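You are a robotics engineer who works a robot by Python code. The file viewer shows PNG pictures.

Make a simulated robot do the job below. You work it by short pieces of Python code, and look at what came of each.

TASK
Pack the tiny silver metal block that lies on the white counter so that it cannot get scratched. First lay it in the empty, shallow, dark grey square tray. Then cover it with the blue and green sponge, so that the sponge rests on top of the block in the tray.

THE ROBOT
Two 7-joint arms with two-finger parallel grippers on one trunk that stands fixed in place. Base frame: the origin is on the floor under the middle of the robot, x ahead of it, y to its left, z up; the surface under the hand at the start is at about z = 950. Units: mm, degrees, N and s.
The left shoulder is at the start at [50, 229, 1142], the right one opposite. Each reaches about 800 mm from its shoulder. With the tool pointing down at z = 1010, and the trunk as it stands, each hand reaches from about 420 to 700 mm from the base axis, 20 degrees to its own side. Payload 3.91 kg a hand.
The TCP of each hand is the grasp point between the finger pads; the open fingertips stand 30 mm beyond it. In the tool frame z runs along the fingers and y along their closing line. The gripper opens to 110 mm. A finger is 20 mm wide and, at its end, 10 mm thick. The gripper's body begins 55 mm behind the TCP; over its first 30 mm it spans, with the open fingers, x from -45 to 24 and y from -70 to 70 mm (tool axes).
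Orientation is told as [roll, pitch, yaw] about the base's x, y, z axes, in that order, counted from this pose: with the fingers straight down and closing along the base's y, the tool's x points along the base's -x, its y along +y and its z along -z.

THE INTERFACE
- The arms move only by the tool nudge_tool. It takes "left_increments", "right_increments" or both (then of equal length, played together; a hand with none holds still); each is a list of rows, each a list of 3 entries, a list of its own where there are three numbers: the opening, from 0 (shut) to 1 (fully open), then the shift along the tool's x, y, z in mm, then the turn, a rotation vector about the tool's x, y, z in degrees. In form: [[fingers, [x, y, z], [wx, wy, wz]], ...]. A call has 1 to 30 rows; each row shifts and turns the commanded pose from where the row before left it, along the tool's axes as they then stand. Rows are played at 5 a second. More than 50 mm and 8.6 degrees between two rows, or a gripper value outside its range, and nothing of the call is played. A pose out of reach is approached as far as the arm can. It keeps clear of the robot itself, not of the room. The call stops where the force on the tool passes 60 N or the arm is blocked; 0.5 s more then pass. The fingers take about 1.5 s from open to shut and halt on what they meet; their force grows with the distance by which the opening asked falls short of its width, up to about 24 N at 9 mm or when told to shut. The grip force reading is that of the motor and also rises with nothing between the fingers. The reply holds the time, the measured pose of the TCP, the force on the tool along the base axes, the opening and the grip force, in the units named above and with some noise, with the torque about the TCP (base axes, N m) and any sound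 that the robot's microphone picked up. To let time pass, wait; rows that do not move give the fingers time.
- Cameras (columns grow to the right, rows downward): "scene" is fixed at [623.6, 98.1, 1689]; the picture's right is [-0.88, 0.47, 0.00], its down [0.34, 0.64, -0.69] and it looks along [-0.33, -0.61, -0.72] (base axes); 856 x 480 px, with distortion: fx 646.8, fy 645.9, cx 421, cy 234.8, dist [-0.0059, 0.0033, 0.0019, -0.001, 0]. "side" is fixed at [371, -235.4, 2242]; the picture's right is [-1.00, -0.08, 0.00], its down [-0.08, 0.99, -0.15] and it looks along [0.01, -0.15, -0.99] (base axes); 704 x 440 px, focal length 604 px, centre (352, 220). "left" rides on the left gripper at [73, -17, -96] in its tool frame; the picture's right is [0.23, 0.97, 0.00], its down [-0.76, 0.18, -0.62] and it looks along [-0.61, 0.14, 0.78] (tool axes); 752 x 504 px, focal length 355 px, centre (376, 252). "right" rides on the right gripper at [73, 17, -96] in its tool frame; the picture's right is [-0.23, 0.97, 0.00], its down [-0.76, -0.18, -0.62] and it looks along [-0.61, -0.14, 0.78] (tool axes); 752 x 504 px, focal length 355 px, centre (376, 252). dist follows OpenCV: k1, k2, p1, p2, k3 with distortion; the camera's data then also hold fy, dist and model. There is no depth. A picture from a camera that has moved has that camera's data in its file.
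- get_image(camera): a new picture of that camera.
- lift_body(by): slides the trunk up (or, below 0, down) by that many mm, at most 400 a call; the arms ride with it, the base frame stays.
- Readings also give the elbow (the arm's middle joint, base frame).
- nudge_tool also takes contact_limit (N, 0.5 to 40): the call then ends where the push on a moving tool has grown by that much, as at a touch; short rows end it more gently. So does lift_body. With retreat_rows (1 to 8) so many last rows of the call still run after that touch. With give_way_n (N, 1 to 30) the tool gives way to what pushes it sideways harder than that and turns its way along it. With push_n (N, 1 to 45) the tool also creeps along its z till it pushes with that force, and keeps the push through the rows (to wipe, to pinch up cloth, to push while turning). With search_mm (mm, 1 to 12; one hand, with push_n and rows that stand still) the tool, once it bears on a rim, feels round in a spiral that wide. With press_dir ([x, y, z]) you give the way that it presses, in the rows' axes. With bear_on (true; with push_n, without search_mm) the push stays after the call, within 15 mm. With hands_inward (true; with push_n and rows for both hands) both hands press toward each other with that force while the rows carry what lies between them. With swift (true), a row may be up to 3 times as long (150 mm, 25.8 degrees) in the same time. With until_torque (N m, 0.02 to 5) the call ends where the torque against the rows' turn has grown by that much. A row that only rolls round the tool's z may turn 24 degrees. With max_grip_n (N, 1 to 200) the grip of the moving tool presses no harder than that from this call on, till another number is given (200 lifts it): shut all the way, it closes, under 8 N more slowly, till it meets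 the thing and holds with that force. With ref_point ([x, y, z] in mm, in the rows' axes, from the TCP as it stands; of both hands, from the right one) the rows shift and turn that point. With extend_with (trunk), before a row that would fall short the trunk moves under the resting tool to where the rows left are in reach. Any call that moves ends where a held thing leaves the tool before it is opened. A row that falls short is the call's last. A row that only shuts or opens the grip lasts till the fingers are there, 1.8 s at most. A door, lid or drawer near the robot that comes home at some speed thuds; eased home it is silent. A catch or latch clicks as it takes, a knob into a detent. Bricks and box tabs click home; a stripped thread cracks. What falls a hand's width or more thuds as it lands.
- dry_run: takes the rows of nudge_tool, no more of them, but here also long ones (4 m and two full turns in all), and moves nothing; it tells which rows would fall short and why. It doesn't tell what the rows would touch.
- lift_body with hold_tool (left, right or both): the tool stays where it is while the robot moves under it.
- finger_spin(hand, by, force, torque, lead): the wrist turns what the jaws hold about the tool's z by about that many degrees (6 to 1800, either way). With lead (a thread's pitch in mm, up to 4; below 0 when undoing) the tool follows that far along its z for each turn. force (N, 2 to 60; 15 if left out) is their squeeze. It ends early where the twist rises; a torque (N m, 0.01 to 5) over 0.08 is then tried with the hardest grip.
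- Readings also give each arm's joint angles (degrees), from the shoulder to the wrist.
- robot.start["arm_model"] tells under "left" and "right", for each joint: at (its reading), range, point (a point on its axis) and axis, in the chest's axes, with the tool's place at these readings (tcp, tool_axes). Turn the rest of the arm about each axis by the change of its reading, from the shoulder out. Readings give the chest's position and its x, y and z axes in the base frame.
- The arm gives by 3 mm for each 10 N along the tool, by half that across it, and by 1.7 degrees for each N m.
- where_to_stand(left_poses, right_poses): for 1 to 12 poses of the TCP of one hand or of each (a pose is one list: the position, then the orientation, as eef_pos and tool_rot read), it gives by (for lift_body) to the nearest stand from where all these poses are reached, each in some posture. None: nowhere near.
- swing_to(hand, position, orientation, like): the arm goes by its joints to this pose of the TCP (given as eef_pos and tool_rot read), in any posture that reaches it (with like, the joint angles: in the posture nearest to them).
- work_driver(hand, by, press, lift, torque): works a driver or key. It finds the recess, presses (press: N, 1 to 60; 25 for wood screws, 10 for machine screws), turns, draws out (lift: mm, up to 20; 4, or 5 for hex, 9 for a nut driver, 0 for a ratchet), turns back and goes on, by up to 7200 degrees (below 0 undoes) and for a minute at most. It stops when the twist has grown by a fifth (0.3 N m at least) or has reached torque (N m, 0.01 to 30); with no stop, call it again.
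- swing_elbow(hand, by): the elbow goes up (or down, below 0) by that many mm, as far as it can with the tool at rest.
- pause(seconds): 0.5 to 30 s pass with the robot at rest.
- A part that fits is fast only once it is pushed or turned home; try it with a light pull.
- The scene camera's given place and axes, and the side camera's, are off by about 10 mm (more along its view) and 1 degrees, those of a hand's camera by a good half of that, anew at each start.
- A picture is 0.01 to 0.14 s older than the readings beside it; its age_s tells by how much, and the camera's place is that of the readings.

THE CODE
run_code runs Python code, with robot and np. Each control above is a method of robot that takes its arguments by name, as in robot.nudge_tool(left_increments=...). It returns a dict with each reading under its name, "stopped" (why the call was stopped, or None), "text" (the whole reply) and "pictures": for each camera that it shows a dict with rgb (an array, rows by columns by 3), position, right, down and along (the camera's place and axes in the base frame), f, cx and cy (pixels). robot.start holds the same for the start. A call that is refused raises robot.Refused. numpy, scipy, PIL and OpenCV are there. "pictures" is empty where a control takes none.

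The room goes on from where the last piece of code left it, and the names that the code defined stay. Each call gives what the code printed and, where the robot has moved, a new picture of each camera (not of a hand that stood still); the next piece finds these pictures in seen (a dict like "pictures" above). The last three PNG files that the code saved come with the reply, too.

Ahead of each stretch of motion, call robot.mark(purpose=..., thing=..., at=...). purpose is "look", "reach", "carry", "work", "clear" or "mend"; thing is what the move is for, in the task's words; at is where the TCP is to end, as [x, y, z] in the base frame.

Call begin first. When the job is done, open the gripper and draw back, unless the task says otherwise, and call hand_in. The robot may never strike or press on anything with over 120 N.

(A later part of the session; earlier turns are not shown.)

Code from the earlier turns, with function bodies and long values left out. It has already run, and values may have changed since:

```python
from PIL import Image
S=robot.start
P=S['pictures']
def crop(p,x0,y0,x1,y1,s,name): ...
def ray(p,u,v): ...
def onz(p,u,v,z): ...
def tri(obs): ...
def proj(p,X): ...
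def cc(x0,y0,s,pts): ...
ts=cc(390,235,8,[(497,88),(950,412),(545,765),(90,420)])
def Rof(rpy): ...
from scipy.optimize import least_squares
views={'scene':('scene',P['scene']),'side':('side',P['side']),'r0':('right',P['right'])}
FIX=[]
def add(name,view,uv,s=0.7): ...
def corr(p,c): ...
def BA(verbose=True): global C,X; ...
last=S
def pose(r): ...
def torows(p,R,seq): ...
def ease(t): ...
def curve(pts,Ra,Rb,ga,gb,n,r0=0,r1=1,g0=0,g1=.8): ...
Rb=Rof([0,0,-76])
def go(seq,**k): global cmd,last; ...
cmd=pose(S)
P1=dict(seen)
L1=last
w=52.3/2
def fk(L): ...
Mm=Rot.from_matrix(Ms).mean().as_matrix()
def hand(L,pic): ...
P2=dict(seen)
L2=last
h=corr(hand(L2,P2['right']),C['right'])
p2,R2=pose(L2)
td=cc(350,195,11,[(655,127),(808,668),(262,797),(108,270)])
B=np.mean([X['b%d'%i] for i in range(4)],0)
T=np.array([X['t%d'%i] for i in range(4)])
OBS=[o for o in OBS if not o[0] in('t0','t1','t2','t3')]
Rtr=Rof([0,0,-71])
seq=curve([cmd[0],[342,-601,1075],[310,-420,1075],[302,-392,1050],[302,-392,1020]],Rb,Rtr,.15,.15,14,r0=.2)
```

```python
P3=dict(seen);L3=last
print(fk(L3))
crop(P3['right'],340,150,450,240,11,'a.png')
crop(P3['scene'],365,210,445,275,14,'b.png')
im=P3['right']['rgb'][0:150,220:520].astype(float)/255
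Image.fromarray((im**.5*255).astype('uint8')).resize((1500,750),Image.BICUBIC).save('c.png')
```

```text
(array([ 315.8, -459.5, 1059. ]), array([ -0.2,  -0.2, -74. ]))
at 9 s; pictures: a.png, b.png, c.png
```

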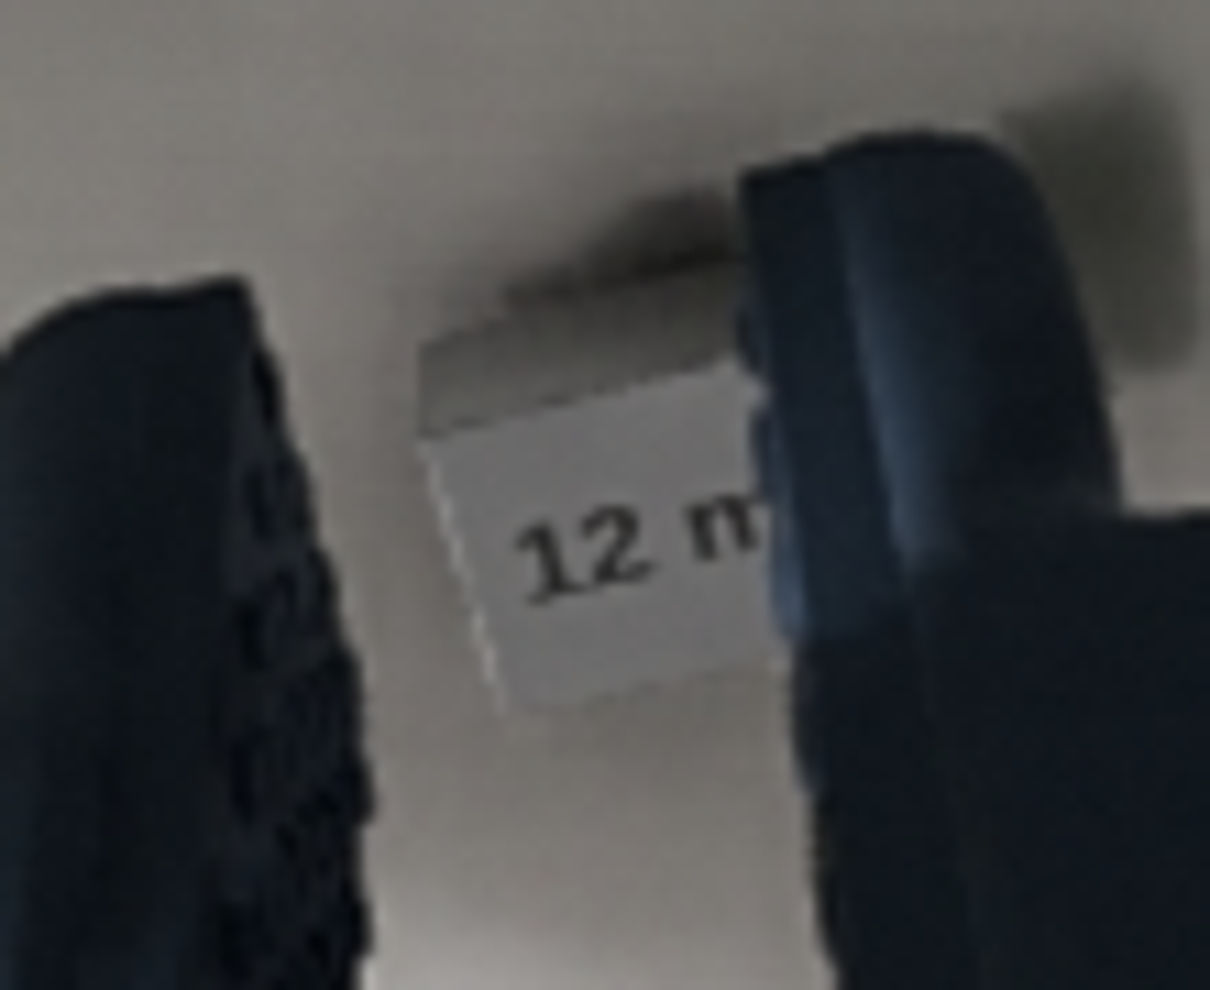

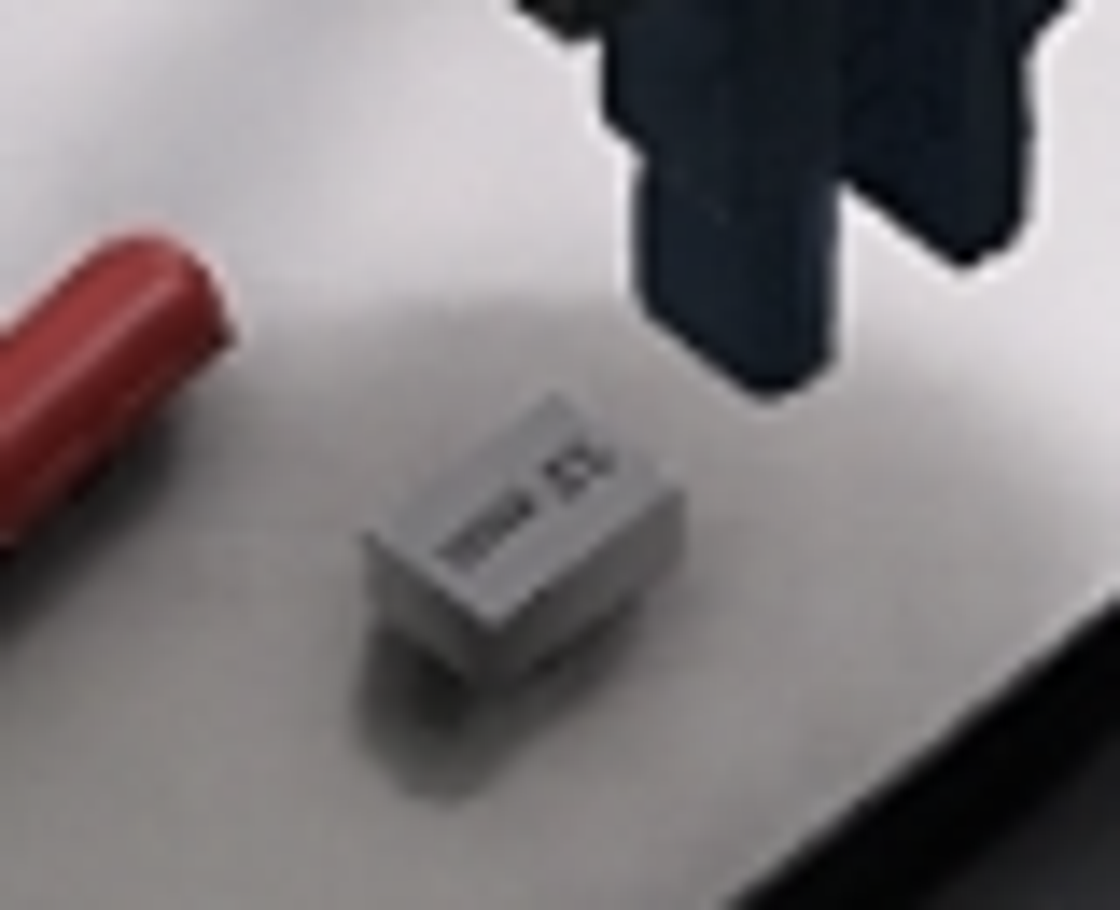

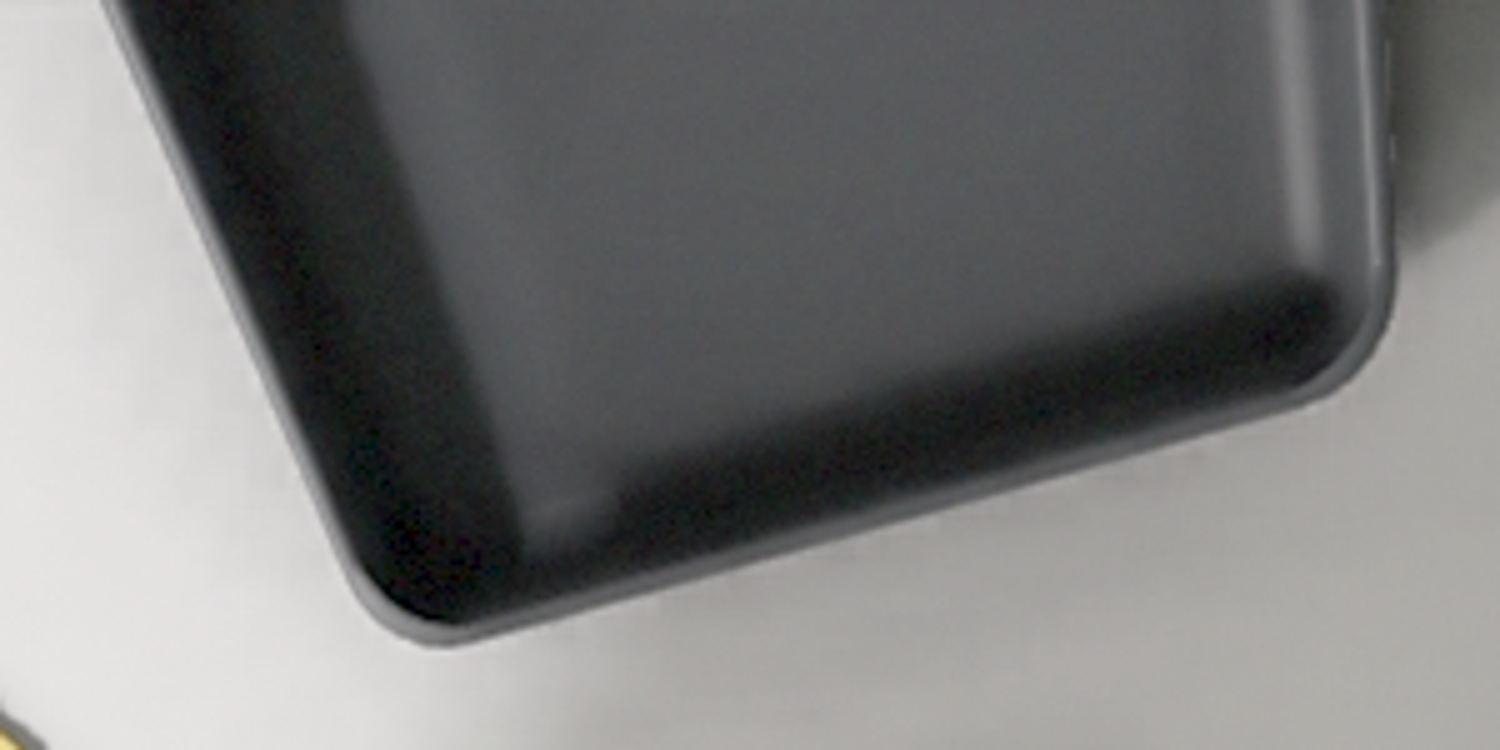

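```python
N={k:robot.get_image(camera=k)['pictures'][k] for k in('scene','right')}
crop(N['right'],340,150,450,240,11,'a.png')
crop(N['scene'],365,210,445,275,14,'b.png')
sc=corr(P['scene'],C['scene']);h=corr(hand(L3,P3['right']),C['right'])
ns_=cc(365,210,14,[(557,393),(686,485),(493,628),(362,530)])
nr=cc(340,150,11,[(505,722),(420,440)])
for a,b in zip(ns_,nr): print(tri([(sc,*a),(h,*b)]),onz(h,*b,959))
for a in ns_: print(onz(sc,*a,959))
crop(N['scene'],455,170,540,255,11,'c.png')
```

```text
(array([ 318.3, -521.4,  953.5]), [0.6, 0.6]) [ 317.7 -517.1  959. ]
(array([ 311.9, -502. ,  954. ]), [0.7, 0.7]) [ 311.4 -498.5  959. ]
[ 320.6 -517.4  959. ]
[ 314.2 -498.6  959. ]
[ 342.  -489.3  959. ]
[ 348.4 -508.6  959. ]
at 9 s; pictures: a.png, b.png, c.png
```

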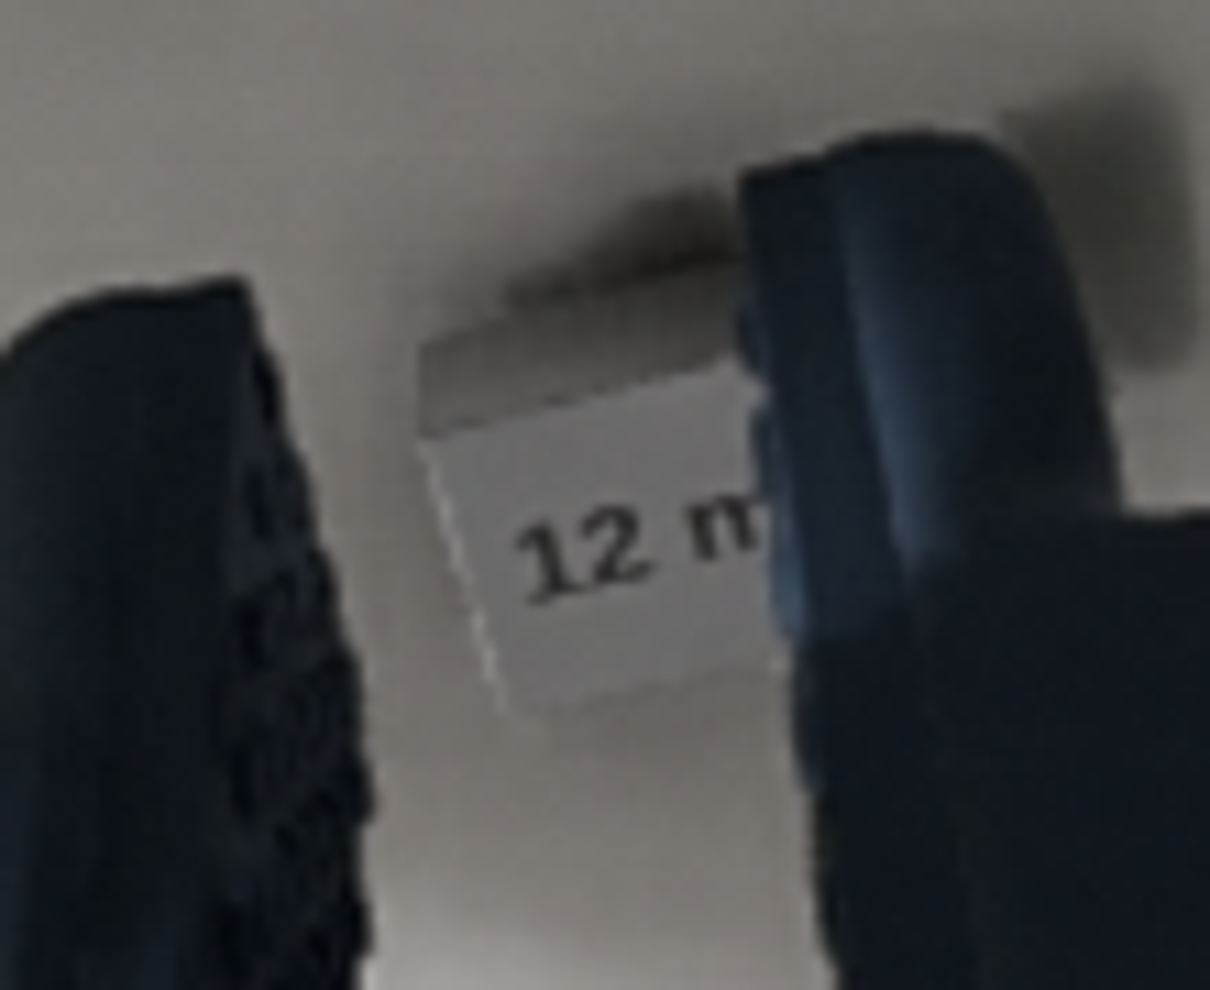

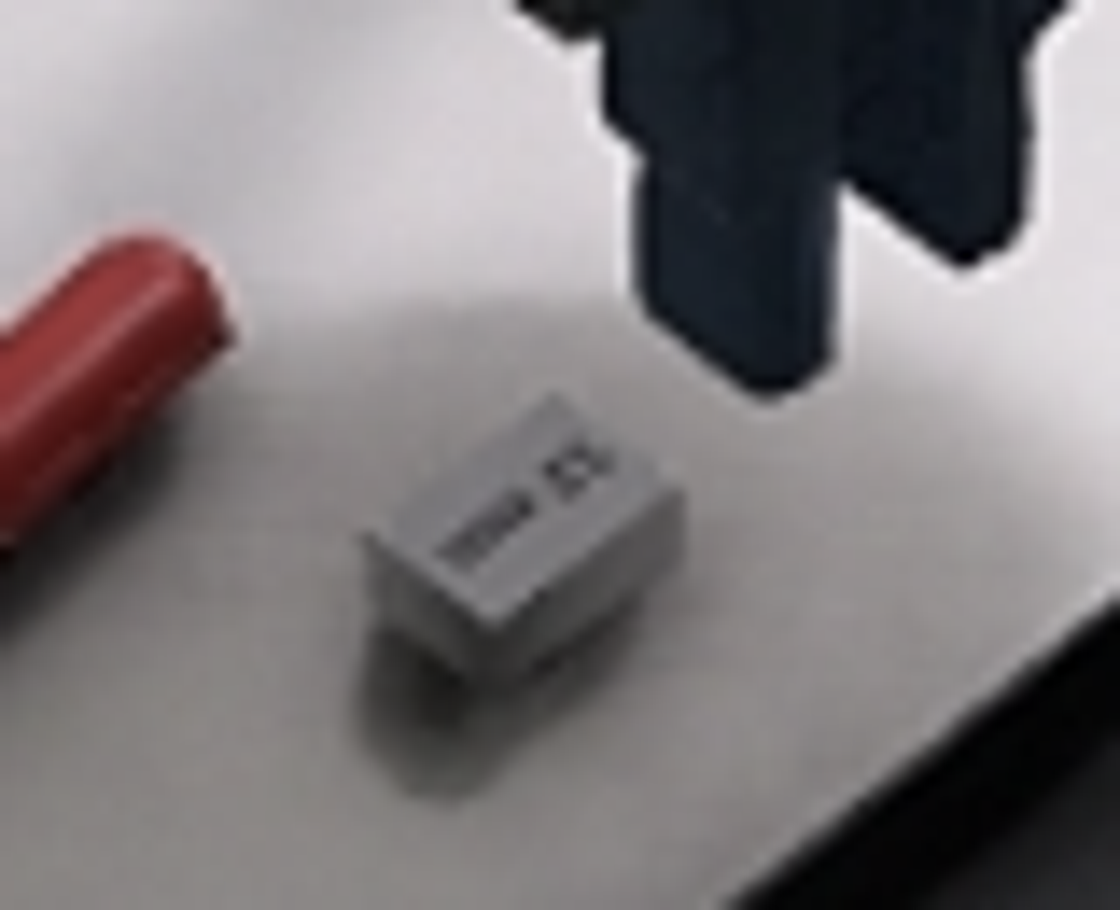

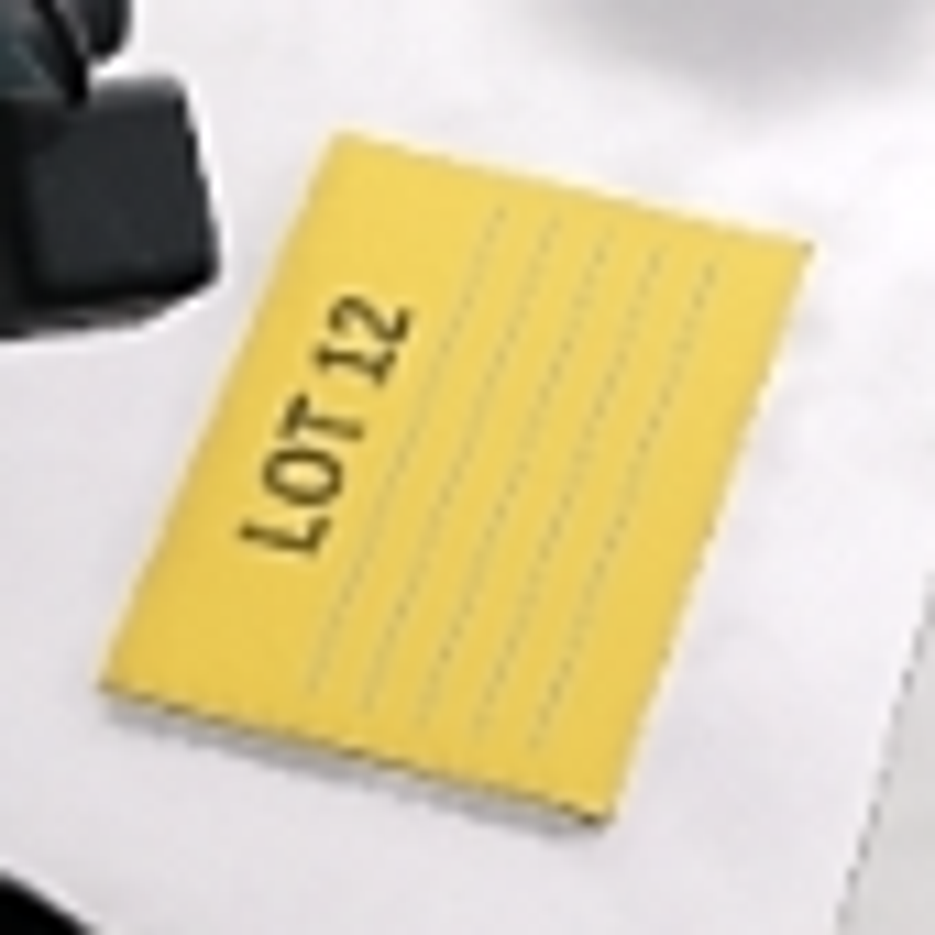

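```python
def hand(L,pic):
    a,b=pose(L);a=(a+fk(L)[0])/2;q=dict(pic);q['position']=a+b@[73,17,-96];q['right'],q['down'],q['along']=(b@Mm).T;return q
for k,L,Q in (('r0',S,P),('r1',L1,P1),('r2',L2,P2),('r3',L3,P3)): views[k]=('right',hand(L,Q['right']))
ks=cc(455,170,11,[(100,685),(612,820),(814,243),(333,130)])
kr=[(245,167),(130,66),(37,198),(143,264)]
kd=[(429,195.5),(450,221.5),(495,186.5),(474.5,160.5)]
for i in range(4): add('k%d'%i,'scene',ks[i],.5);add('k%d'%i,'r3',kr[i],1.2);add('k%d'%i,'side',kd[i],1)
for i in range(2): add('n%d'%i,'scene',ns_[i],.5);add('n%d'%i,'r3',nr[i],.7)
add('logo','r3',(554,224),1.2)
BA()
sc=corr(P['scene'],C['scene']);h=corr(views['r3'][1],C['right'])
zb=X['b0'][2]
Nn=np.array([onz(sc,*a,zb) for a in ns_]);print(Nn,Nn.mean(0),[onz(h,*b,zb) for b in nr])
d=Nn[2]+Nn[3]-Nn[0]-Nn[1];print(np.degrees(np.arctan2(d[1],d[0])))
```

```text
rms 0.5865295217970956 {'scene': [10.59, 2.69, 0.18, -0.35, -0.28, -0.7], 'side': [2.32, 4.05, 5.96, -0.04, -0.13, -0.11], 'right': [-5.04, 4.71, 0.99, -0.13, 0.1, -0.9]}
b0 [ 330.5 -615.8  959.3]
b1 [ 325.8 -597.   959.3]
b2 [ 354.5 -589.4  959.3]
b3 [ 359.  -608.4  959.4]
c0 [ 380.5 -225.   950.2]
c1 [ 424.9 -269.1  951.1]
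k0 [ 226.9 -494.   948.4]
k1 [ 174.9 -439.2  947.4]
k2 [  83.6 -524.8  950.6]
k3 [ 134.3 -581.   949.6]
knob [ 268.5 -636.5 1009.9]
logo [ 430.1 -514.8  962.1]
n0 [ 318.7 -519.6  955. ]
n1 [ 312.3 -500.4  955.3]
p0 [ 406.1 -717.7  960.7]
p1 [ 362.5 -673.6  960.7]
p2 [ 292.5 -746.4  960.7]
p3 [ 336.1 -790.3  960.7]
s0 [ 616.7 -575.6  977.5]
s1 [ 566.9 -494.2  977.4]
s2 [ 621.7 -459.9  977.4]
s3 [ 671.7 -540.5  977.5]
st1 [ 403.5 -782.   951.1]
st2 [ 423.2 -773.7  949.7]
st3 [ 430.6 -788.1  950.7]
stc [ 287.  -596.7  974.1]
[[ 320.5 -516.4  959.3]
 [ 314.1 -497.5  959.3]
 [ 342.1 -488.2  959.3]
 [ 348.5 -507.6  959.3]] [ 331.3 -502.4  959.3] [array([ 318.4, -516.7,  959.3]), array([ 312.1, -498.1,  959.3])]
17.936951282629433
at 9 s; pictures: none, as the robot has not moved
```

```python
Rn=Rof([0,0,-72]);g=52/110
robot.mark(purpose='mend',thing='tiny silver metal block',at=[330,-503,979])
go(curve([cmd[0],[329.5,-502.5,1045],[329.5,-502.5,1020],[329.5,-502.5,988]],cmd[1],Rn,.2,g,9,g1=.4,r1=.6),max_grip_n=200);
go([(g,np.array([329.5,-502.5,z]),Rn) for z in (985,982.5,981,980,979,978,977.5)],contact_limit=2.5);
```

```text
time: 10.9
right_eef_pos: [331.7, -501.9, 988.2]
right_tool_rot: [0.2, -0.2, -72.1]
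right_force: [0.3, 0.6, -0.2]
right_wrist_torque: [-0.02, 0.0, 0.01]
right_grip_width: 52.5
right_grasp_force: 0.1
right_joint angles: [23.2, 106.9, -29.3, 107.6, -76.8, 80.3, -98.9]
right_elbow: [33.3, -528.2, 1221.6]
right joints allow a turn about the tool's z of: [300.0, -70.0]
trunk travel left (down, up): [-362.0, 141.0]
chest position: [-0.1, 0.6, 1141.1]
chest axes: [[1.0, 0.0, 0.0], [0.0, 1.0, 0.0], [0.0, 0.0, 1.0]]
stopped None
time: 12.9
right_eef_pos: [330.9, -502.4, 978.4]
right_tool_rot: [0.2, -0.3, -72.1]
right_force: [0.0, -0.3, 0.8]
right_wrist_torque: [0.02, -0.01, -0.02]
right_grip_width: 52.5
right_grasp_force: 0.1
right_joint angles: [22.9, 106.6, -30.4, 107.7, -77.4, 79.1, -98.8]
right_elbow: [34.6, -526.6, 1219.9]
right joints allow a turn about the tool's z of: [300.0, -70.0]
trunk travel left (down, up): [-362.0, 141.0]
chest position: [-0.1, 0.6, 1141.1]
chest axes: [[1.0, 0.0, 0.0], [0.0, 1.0, 0.0], [0.0, 0.0, 1.0]]
stopped in row 7 (right hand): the force on the tool changed by as much as was asked; the commanded pose now lies on the row's line, as far along as the tool got
stopped stopped in row 7 (right hand): the force on the tool changed by as much as was asked; the commanded pose now lies on the row's line, as far along as the tool got
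at 13 s; pictures: scene, right, side
```

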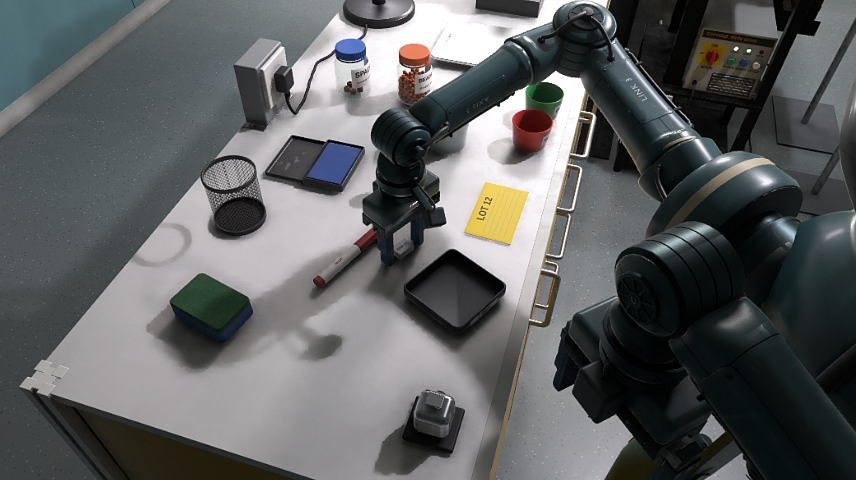

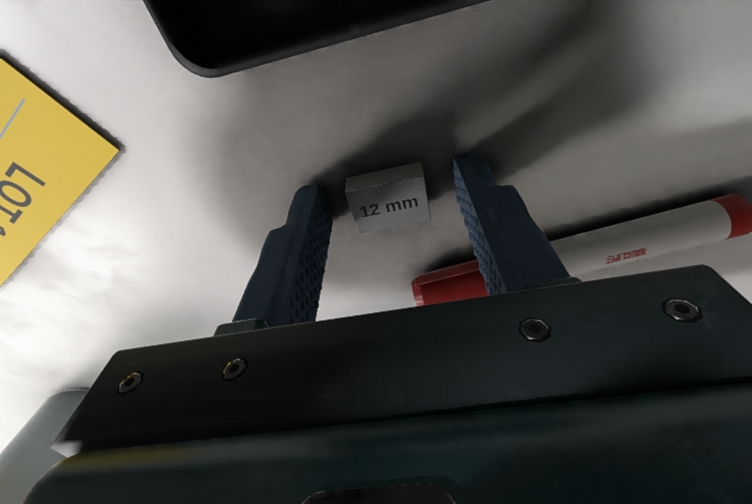

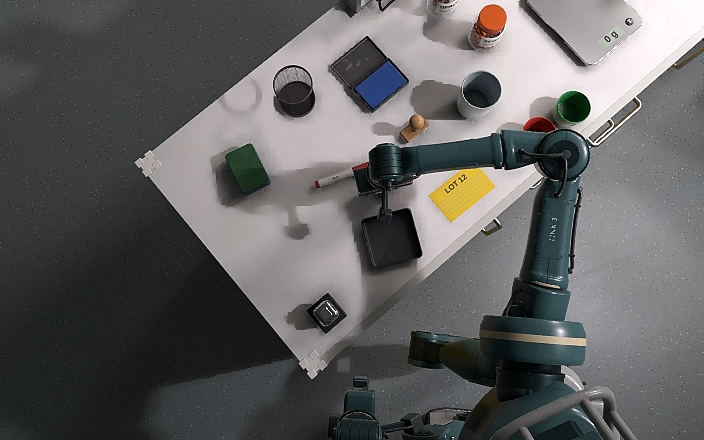

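```python
P4=dict(seen);L4=last
go([(0.38,cmd[0]+[0,0,.7],cmd[1]),(0,cmd[0]+[0,0,.7],cmd[1])],max_grip_n=200);
im=P4['right']['rgb'][125:255,295:495].astype(float)/255
Image.fromarray((im**.6*255).astype('uint8')).resize((1400,910),Image.BICUBIC).save('a.png')
```

```text
time: 13.9
right_eef_pos: [331.0, -501.5, 980.0]
right_tool_rot: [0.2, -0.3, -72.1]
right_force: [-0.3, 0.1, 0.0]
right_wrist_torque: [0.04, -0.01, -0.02]
right_grip_width: 29.2
right_grasp_force: 24.7
right_joint angles: [22.9, 106.7, -30.3, 107.7, -77.3, 79.2, -98.8]
right_elbow: [34.6, -526.6, 1219.9]
right joints allow a turn about the tool's z of: [300.0, -70.0]
trunk travel left (down, up): [-362.0, 141.0]
chest position: [-0.1, 0.6, 1141.1]
chest axes: [[1.0, 0.0, 0.0], [0.0, 1.0, 0.0], [0.0, 0.0, 1.0]]
stopped None
at 14 s; pictures: scene, right, side, a.png
```

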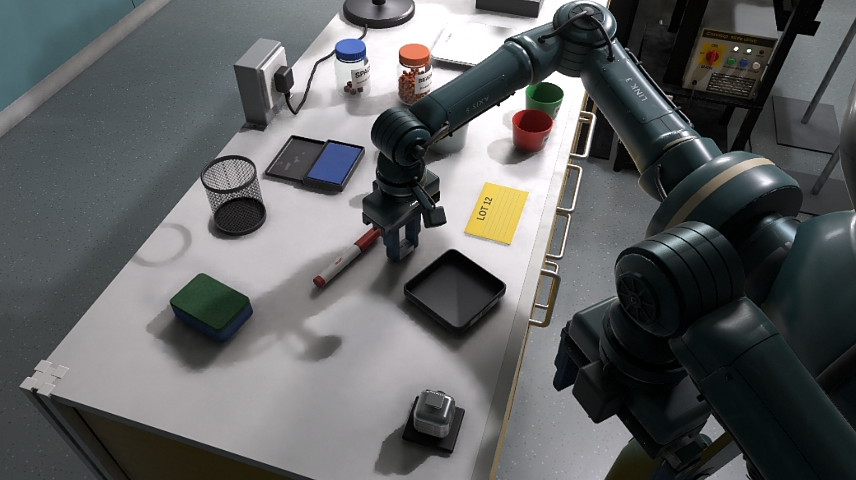

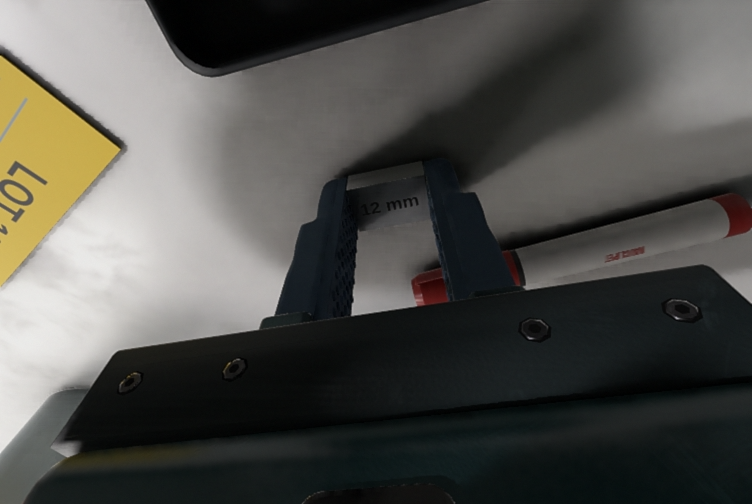

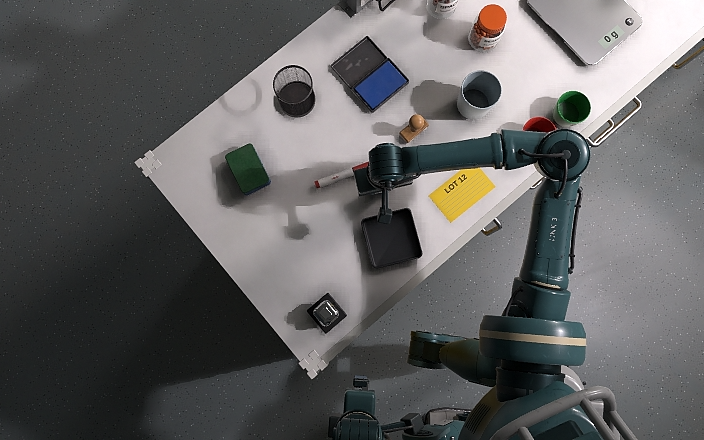

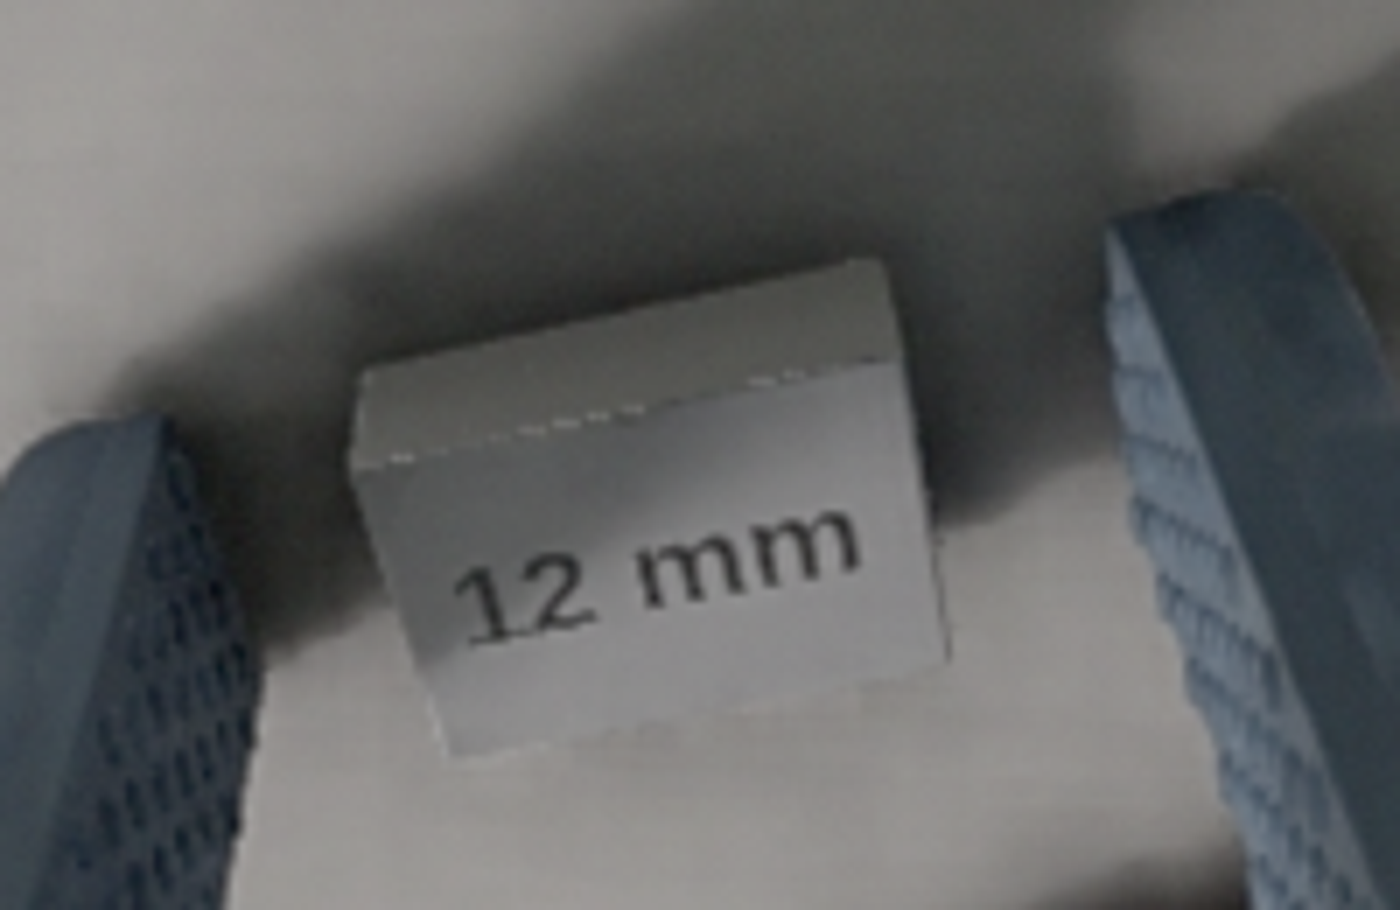

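```python
views['r4']=('right',hand(L4,P4['right']))
n4=cc(295,125,7,[(448,757),(350,470),(905,357),(950,662)])
for i in range(4): add('n%d'%i,'r4',n4[i],1)
for i in (2,3): add('n%d'%i,'scene',ns_[i],.5)
add('k0','r4',(123,150),1.5);add('logo','r4',(626,256),1.5)
ZP={k+str(i):(960.2,.7) for i in range(4) for k in 'bn'}
BA(False)
V={k:corr(p,C[c]) for k,(c,p) in views.items()}
print(np.mean([X['n%d'%i] for i in range(4)],0),pose(last)[0],fk(last)[0],cmd[0])
# edge id: 0:+u (18deg), 1:+v (108deg), 2:-u, 3:-v
E=[('scene',3,cc(390,235,8,[(130,385),(460,120)])),('scene',2,cc(390,235,8,[(540,122),(910,385)])),
   ('scene',0,cc(390,235,8,[(140,462),(490,735)])),('scene',1,cc(390,235,8,[(600,732),(900,462)])),
   ('r3',2,cc(220,0,5,[(100,0),(345,565)])),('r3',3,cc(220,0,5,[(490,640),(1310,408)])),('r3',0,cc(220,0,5,[(1397,270),(1385,0)])),
   ('r4',3,[(230,74),(480,3)]),('r4',2,[(143,0),(178,58)]),
   ('side',3,cc(350,195,11,[(150,258),(600,140)])),('side',2,cc(350,195,11,[(675,190),(798,630)])),('side',0,cc(350,195,11,[(120,320),(250,760)])),
   ('r0',3,cc(0,0,2,[(675,0),(762,155)])),('r0',0,cc(0,0,2,[(805,167),(1022,27)]))]
def rr(x):
    out=[]
    for v,e,uvs in E:
        a=np.radians(x[3]+90*e);n=np.array([np.cos(a),np.sin(a)])
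        for uv in uvs: out.append((onz(V[v],*uv,x[2])[:2]-x[:2])@n-x[4]/2)
    return np.array(out)
s=least_squares(rr,[302,-392,968,18,108]);print(s.x,rr(s.x));TR=s.x
Sp=np.array([X['s%d'%i] for i in range(4)]);print(Sp,Sp.mean(0))
for i in range(4):
    d=Sp[(i+1)%4]-Sp[i];print(np.linalg.norm(d),np.degrees(np.arctan2(d[1],d[0])))
```

```text
rms 0.6285147568351865 {'scene': [11.87, 2.6, 2.54, -0.33, -0.35, -0.81], 'side': [2.31, 3.54, 8.37, -0.07, -0.11, -0.27], 'right': [-5.45, 4.77, 0.04, -0.16, 0.28, -0.96]}
res [ 320.1 -616.1 1000.5] r1 [2.1 0.2]
[ 330.6 -502.3  960. ] [ 331.  -501.5  980. ] [ 330.7 -501.8  980. ] [ 330.9 -502.4  979.1]
[ 299.7 -394.2  963.1   19.3  110.3] [ 0.5  0.8  0.8 -1.2 -0.4  0.7  0.2  0.5  0.9  0.4 -0.7 -0.5 -0.7 -0.4
  0.1  0.1  0.5 -0.6  0.5  1.1 -0.9 -0.7  1.  -1.6 -0.6 -0.8  0.4  0.3]
[[ 615.9 -574.2  978.3]
 [ 566.1 -493.3  978.3]
 [ 620.6 -458.9  978.3]
 [ 670.6 -539.1  978.3]] [ 618.3 -516.4  978.3]
95.05052159545453 121.62996636872705
64.4085429696644 32.227514348177465
94.50660970492513 -58.034417325032464
64.97002321737664 -147.29650233831055
at 14 s; pictures: none, as the robot has not moved
```

```python
Rtr=Rof([0,0,-71])
robot.mark(purpose='carry',thing='tiny silver metal block',at=[300,-394,982])
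tc=np.array([300,-394.])
r=go(curve([cmd[0],[331,-502,1030],[315,-448,1025],[*tc,1035],[*tc,992]],cmd[1],Rtr,0,0,14))
if r['stopped'] is None:
    P5=r['pictures'];L5=r
    go([(0,np.array([*tc,z]),Rtr) for z in (989.5,987.5,986,985,984,983,982,981,980,979,978)],contact_limit=2.5)
```

```text
time: 17.2
right_eef_pos: [299.9, -393.5, 994.3]
right_tool_rot: [0.1, 0.4, -71.2]
right_force: [-0.2, 0.6, 0.0]
right_wrist_torque: [0.01, -0.01, 0.02]
right_grip_width: 29.2
right_grasp_force: 23.9
right_joint angles: [22.9, 107.7, -23.3, 128.0, -76.3, 80.4, -79.0]
right_elbow: [33.7, -529.7, 1228.3]
right joints allow a turn about the tool's z of: [270.0, -90.0]
trunk travel left (down, up): [-362.0, 141.0]
chest position: [-0.1, 0.5, 1141.1]
chest axes: [[1.0, 0.0, 0.0], [0.0, 1.0, 0.0001], [0.0, -0.0001, 1.0]]
stopped None
time: 19.5
right_eef_pos: [300.4, -394.5, 985.4]
right_tool_rot: [0.1, 0.4, -71.1]
right_force: [0.0, 0.7, -0.7]
right_wrist_torque: [0.02, 0.03, 0.0]
right_grip_width: 29.2
right_grasp_force: 24.7
right_joint angles: [22.3, 107.3, -24.4, 128.3, -77.7, 79.1, -78.6]
right_elbow: [33.8, -524.8, 1227.2]
right joints allow a turn about the tool's z of: [270.0, -90.0]
trunk travel left (down, up): [-362.0, 141.0]
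chest position: [-0.2, 0.7, 1141.1]
chest axes: [[1.0, 0.0, 0.0001], [0.0, 1.0, -0.0001], [-0.0001, 0.0001, 1.0]]
stopped in row 9 (right hand): the force on the tool changed by as much as was asked; the commanded pose now lies on the row's line, as far along as the tool got
stopped stopped in row 9 (right hand): the force on the tool changed by as much as was asked; the commanded pose now lies on the row's line, as far along as the tool got
at 20 s; pictures: scene, right, side
```

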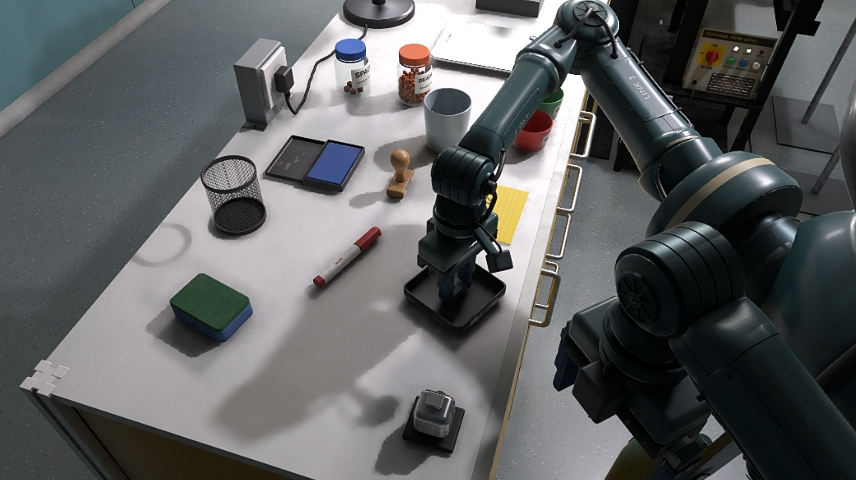

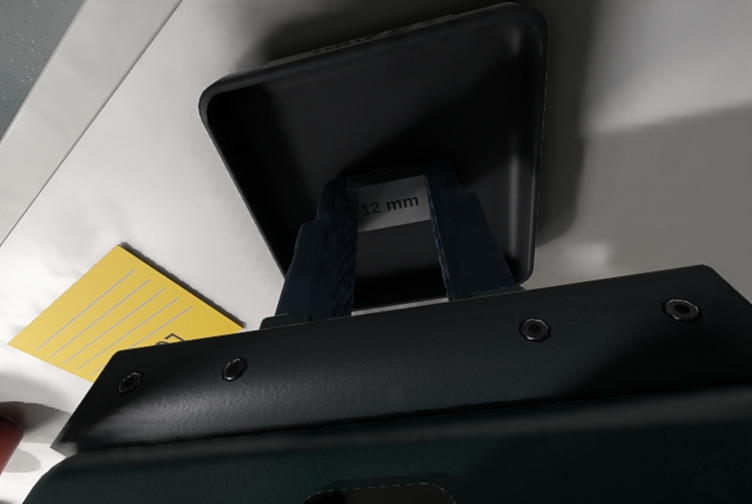

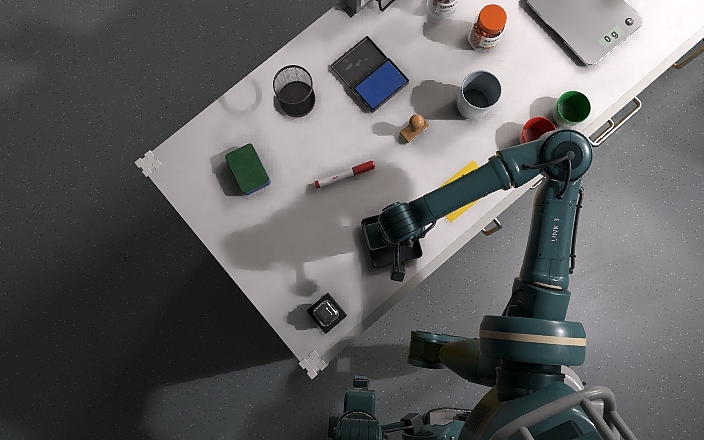

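```python
P6=dict(seen);L6=last
print(fk(L6))
def gcrop(p,x0,y0,x1,y1,s,name,g=.5):
    im=p['rgb'][y0:y1,x0:x1].astype(float)/255
    Image.fromarray((im**g*255).astype('uint8')).resize(((x1-x0)*s,(y1-y0)*s),Image.BICUBIC).save(name)
gcrop(P6['right'],180,0,580,330,4,'a.png')
gcrop(P6['scene'],390,235,520,345,8,'b.png')
```

```text
(array([ 299.8, -393.3,  984.3]), array([  0.1,   0.4, -71.2]))
at 20 s; pictures: a.png, b.png
```

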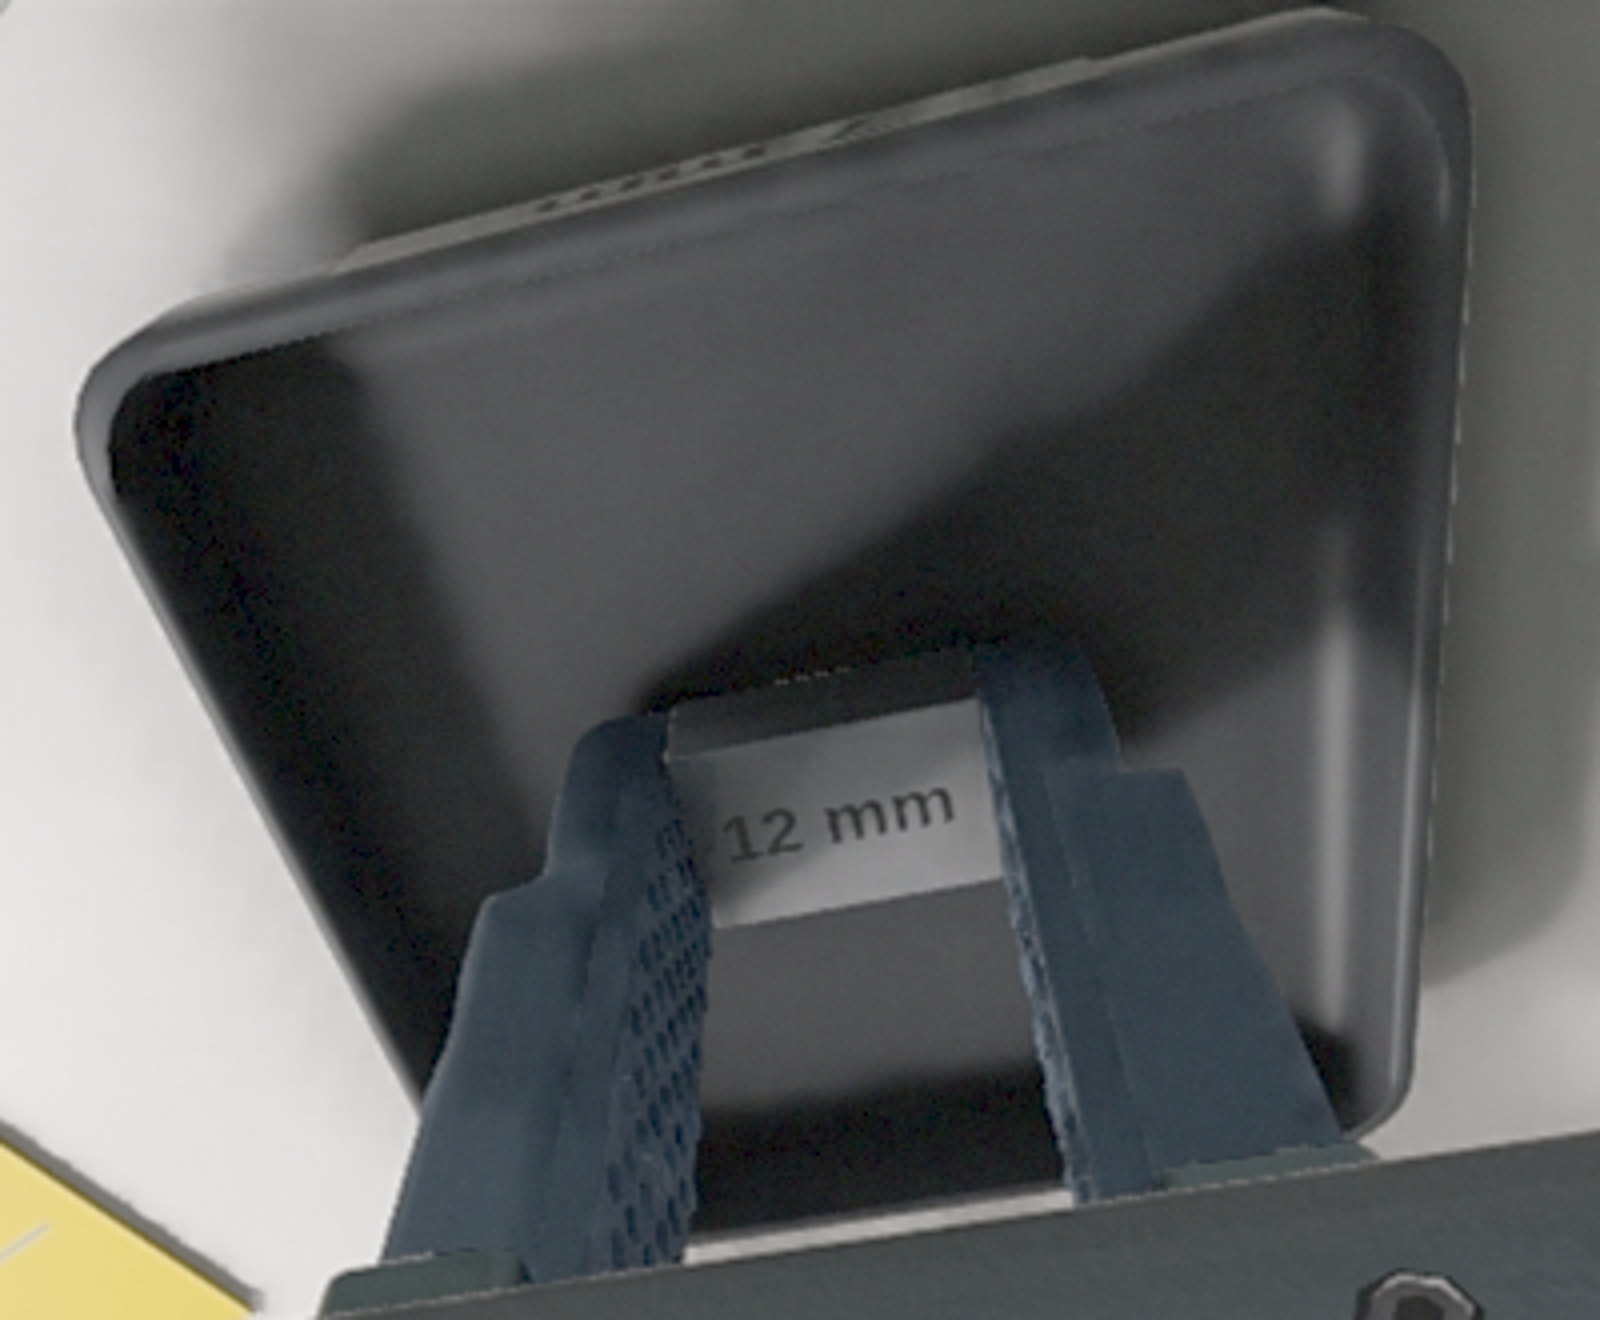

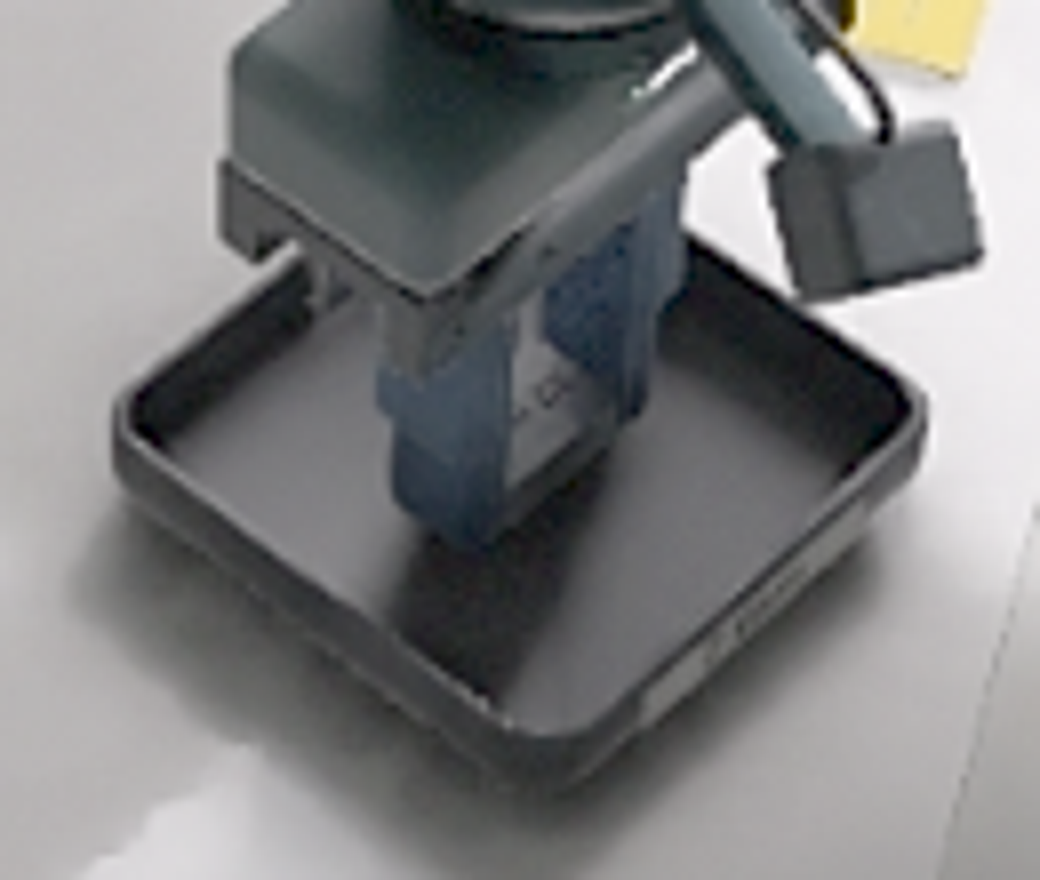

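```python
V['r6']=corr(hand(L6,P6['right']),C['right'])
E6=[('r6',2,cc(180,0,4,[(92,495),(418,1110)])),('r6',0,cc(180,0,4,[(1474,170),(1413,1060)])),('r6',3,cc(180,0,4,[(690,1246),(1070,1191)])),('r6',1,cc(180,0,4,[(200,322),(1300,35)]))]
E0=E;E=E0+E6
s=least_squares(rr,TR);print(s.x,rr(s.x));TR=s.x
u=np.array([np.cos(np.radians(19)),np.sin(np.radians(19)),0]);v=np.array([-u[1],u[0],0])
bt=np.array([onz(V['r6'],*a,964.5) for a in cc(180,0,4,[(665,762),(982,697),(1005,876),(712,930)])]);Bc=bt.mean(0);print(Bc)
for z in (964,966,968,970):
    print(z,[[round(float((onz(V['r6'],*uv,z)-Bc)@[u,v,-u,-v][e]),1) for uv in uvs] for _,e,uvs in E6], 'inner',[round(float((onz(V['r6'],*uv,z)-Bc)@v),1) for uv in cc(180,0,4,[(200,365),(1300,75)])])
Rs=Rof([0,-20,-58])
Sc=np.array([618.3,-516.4,0]);ax=np.array([np.cos(np.radians(-58)),np.sin(np.radians(-58)),0])
# tip centre 10 mm over the counter, contact patch centred on the sponge
tip=Sc+ax*3.5+[0,0,958];G=tip-30*Rs[:,2];pre=G-55*Rs[:,2];print(G,pre)
seqA=[(.42,*cmd)]
seqB=curve([cmd[0],cmd[0]+[0,0,85],[430,-420,1090],pre-45*Rs[:,2],pre],cmd[1],Rs,.42,.85,17,r0=.2,r1=.9,g0=.2,g1=.7)
seqC=curve([pre,G],Rs,Rs,.85,.85,6)
print(robot.dry_run(right_increments=torows(*cmd,seqA+seqB+seqC))['text'])
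print([round(np.linalg.norm(a[1])) for a in torows(*cmd,seqB)]);print(np.array([a[1] for a in seqB]))
```

```text
[ 300.1 -394.1  964.3   19.3  110. ] [-0.1  0.2  0.5 -1.5  0.   1.1  0.9  1.1  1.   0.5 -0.9 -0.8 -1.2 -1.
  0.1  0.1  0.4 -0.7  0.4  1.  -0.5 -0.3  0.8 -1.8 -0.6 -0.8 -0.1 -0.3
  0.2 -0.4  1.   0.6  0.9  1.3 -0.7 -0.5]
[ 300.1 -394.3  964.5]
964 [[55.5, 54.5], [55.9, 56.1], [56.2, 56.2], [54.3, 55.0]] inner [51.4, 52.6]
966 [[54.4, 53.4], [55.2, 55.3], [54.1, 54.1], [54.6, 55.3]] inner [51.7, 52.9]
968 [[53.3, 52.3], [54.5, 54.6], [52.0, 52.0], [54.9, 55.5]] inner [52.0, 53.2]
970 [[52.2, 51.2], [53.7, 53.8], [49.9, 49.9], [55.1, 55.8]] inner [52.3, 53.5]
[ 614.7 -510.7  986.2] [ 604.7 -494.7 1037.9]
every row is in reach
[9, 12, 15, 18, 22, 27, 31, 35, 37, 36, 34, 29, 24, 18, 12, 8, 5]
[[ 301.  -394.6  994.3]
 [ 303.7 -395.2 1006.2]
 [ 310.2 -396.6 1019.6]
 [ 321.8 -399.2 1033.3]
 [ 339.3 -403.5 1046. ]
 [ 362.9 -409.5 1056.9]
 [ 391.8 -417.4 1065.4]
 [ 424.7 -426.9 1071.1]
 [ 459.6 -437.6 1073.9]
 [ 494.1 -448.8 1074. ]
 [ 525.9 -459.8 1071.6]
 [ 553.1 -470.  1067.2]
 [ 574.5 -478.6 1061.4]
 [ 589.5 -485.3 1054.8]
 [ 598.7 -490.1 1048.2]
 [ 603.2 -493.1 1042.3]
 [ 604.7 -494.7 1037.9]]
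at 20 s; pictures: scene, side
```

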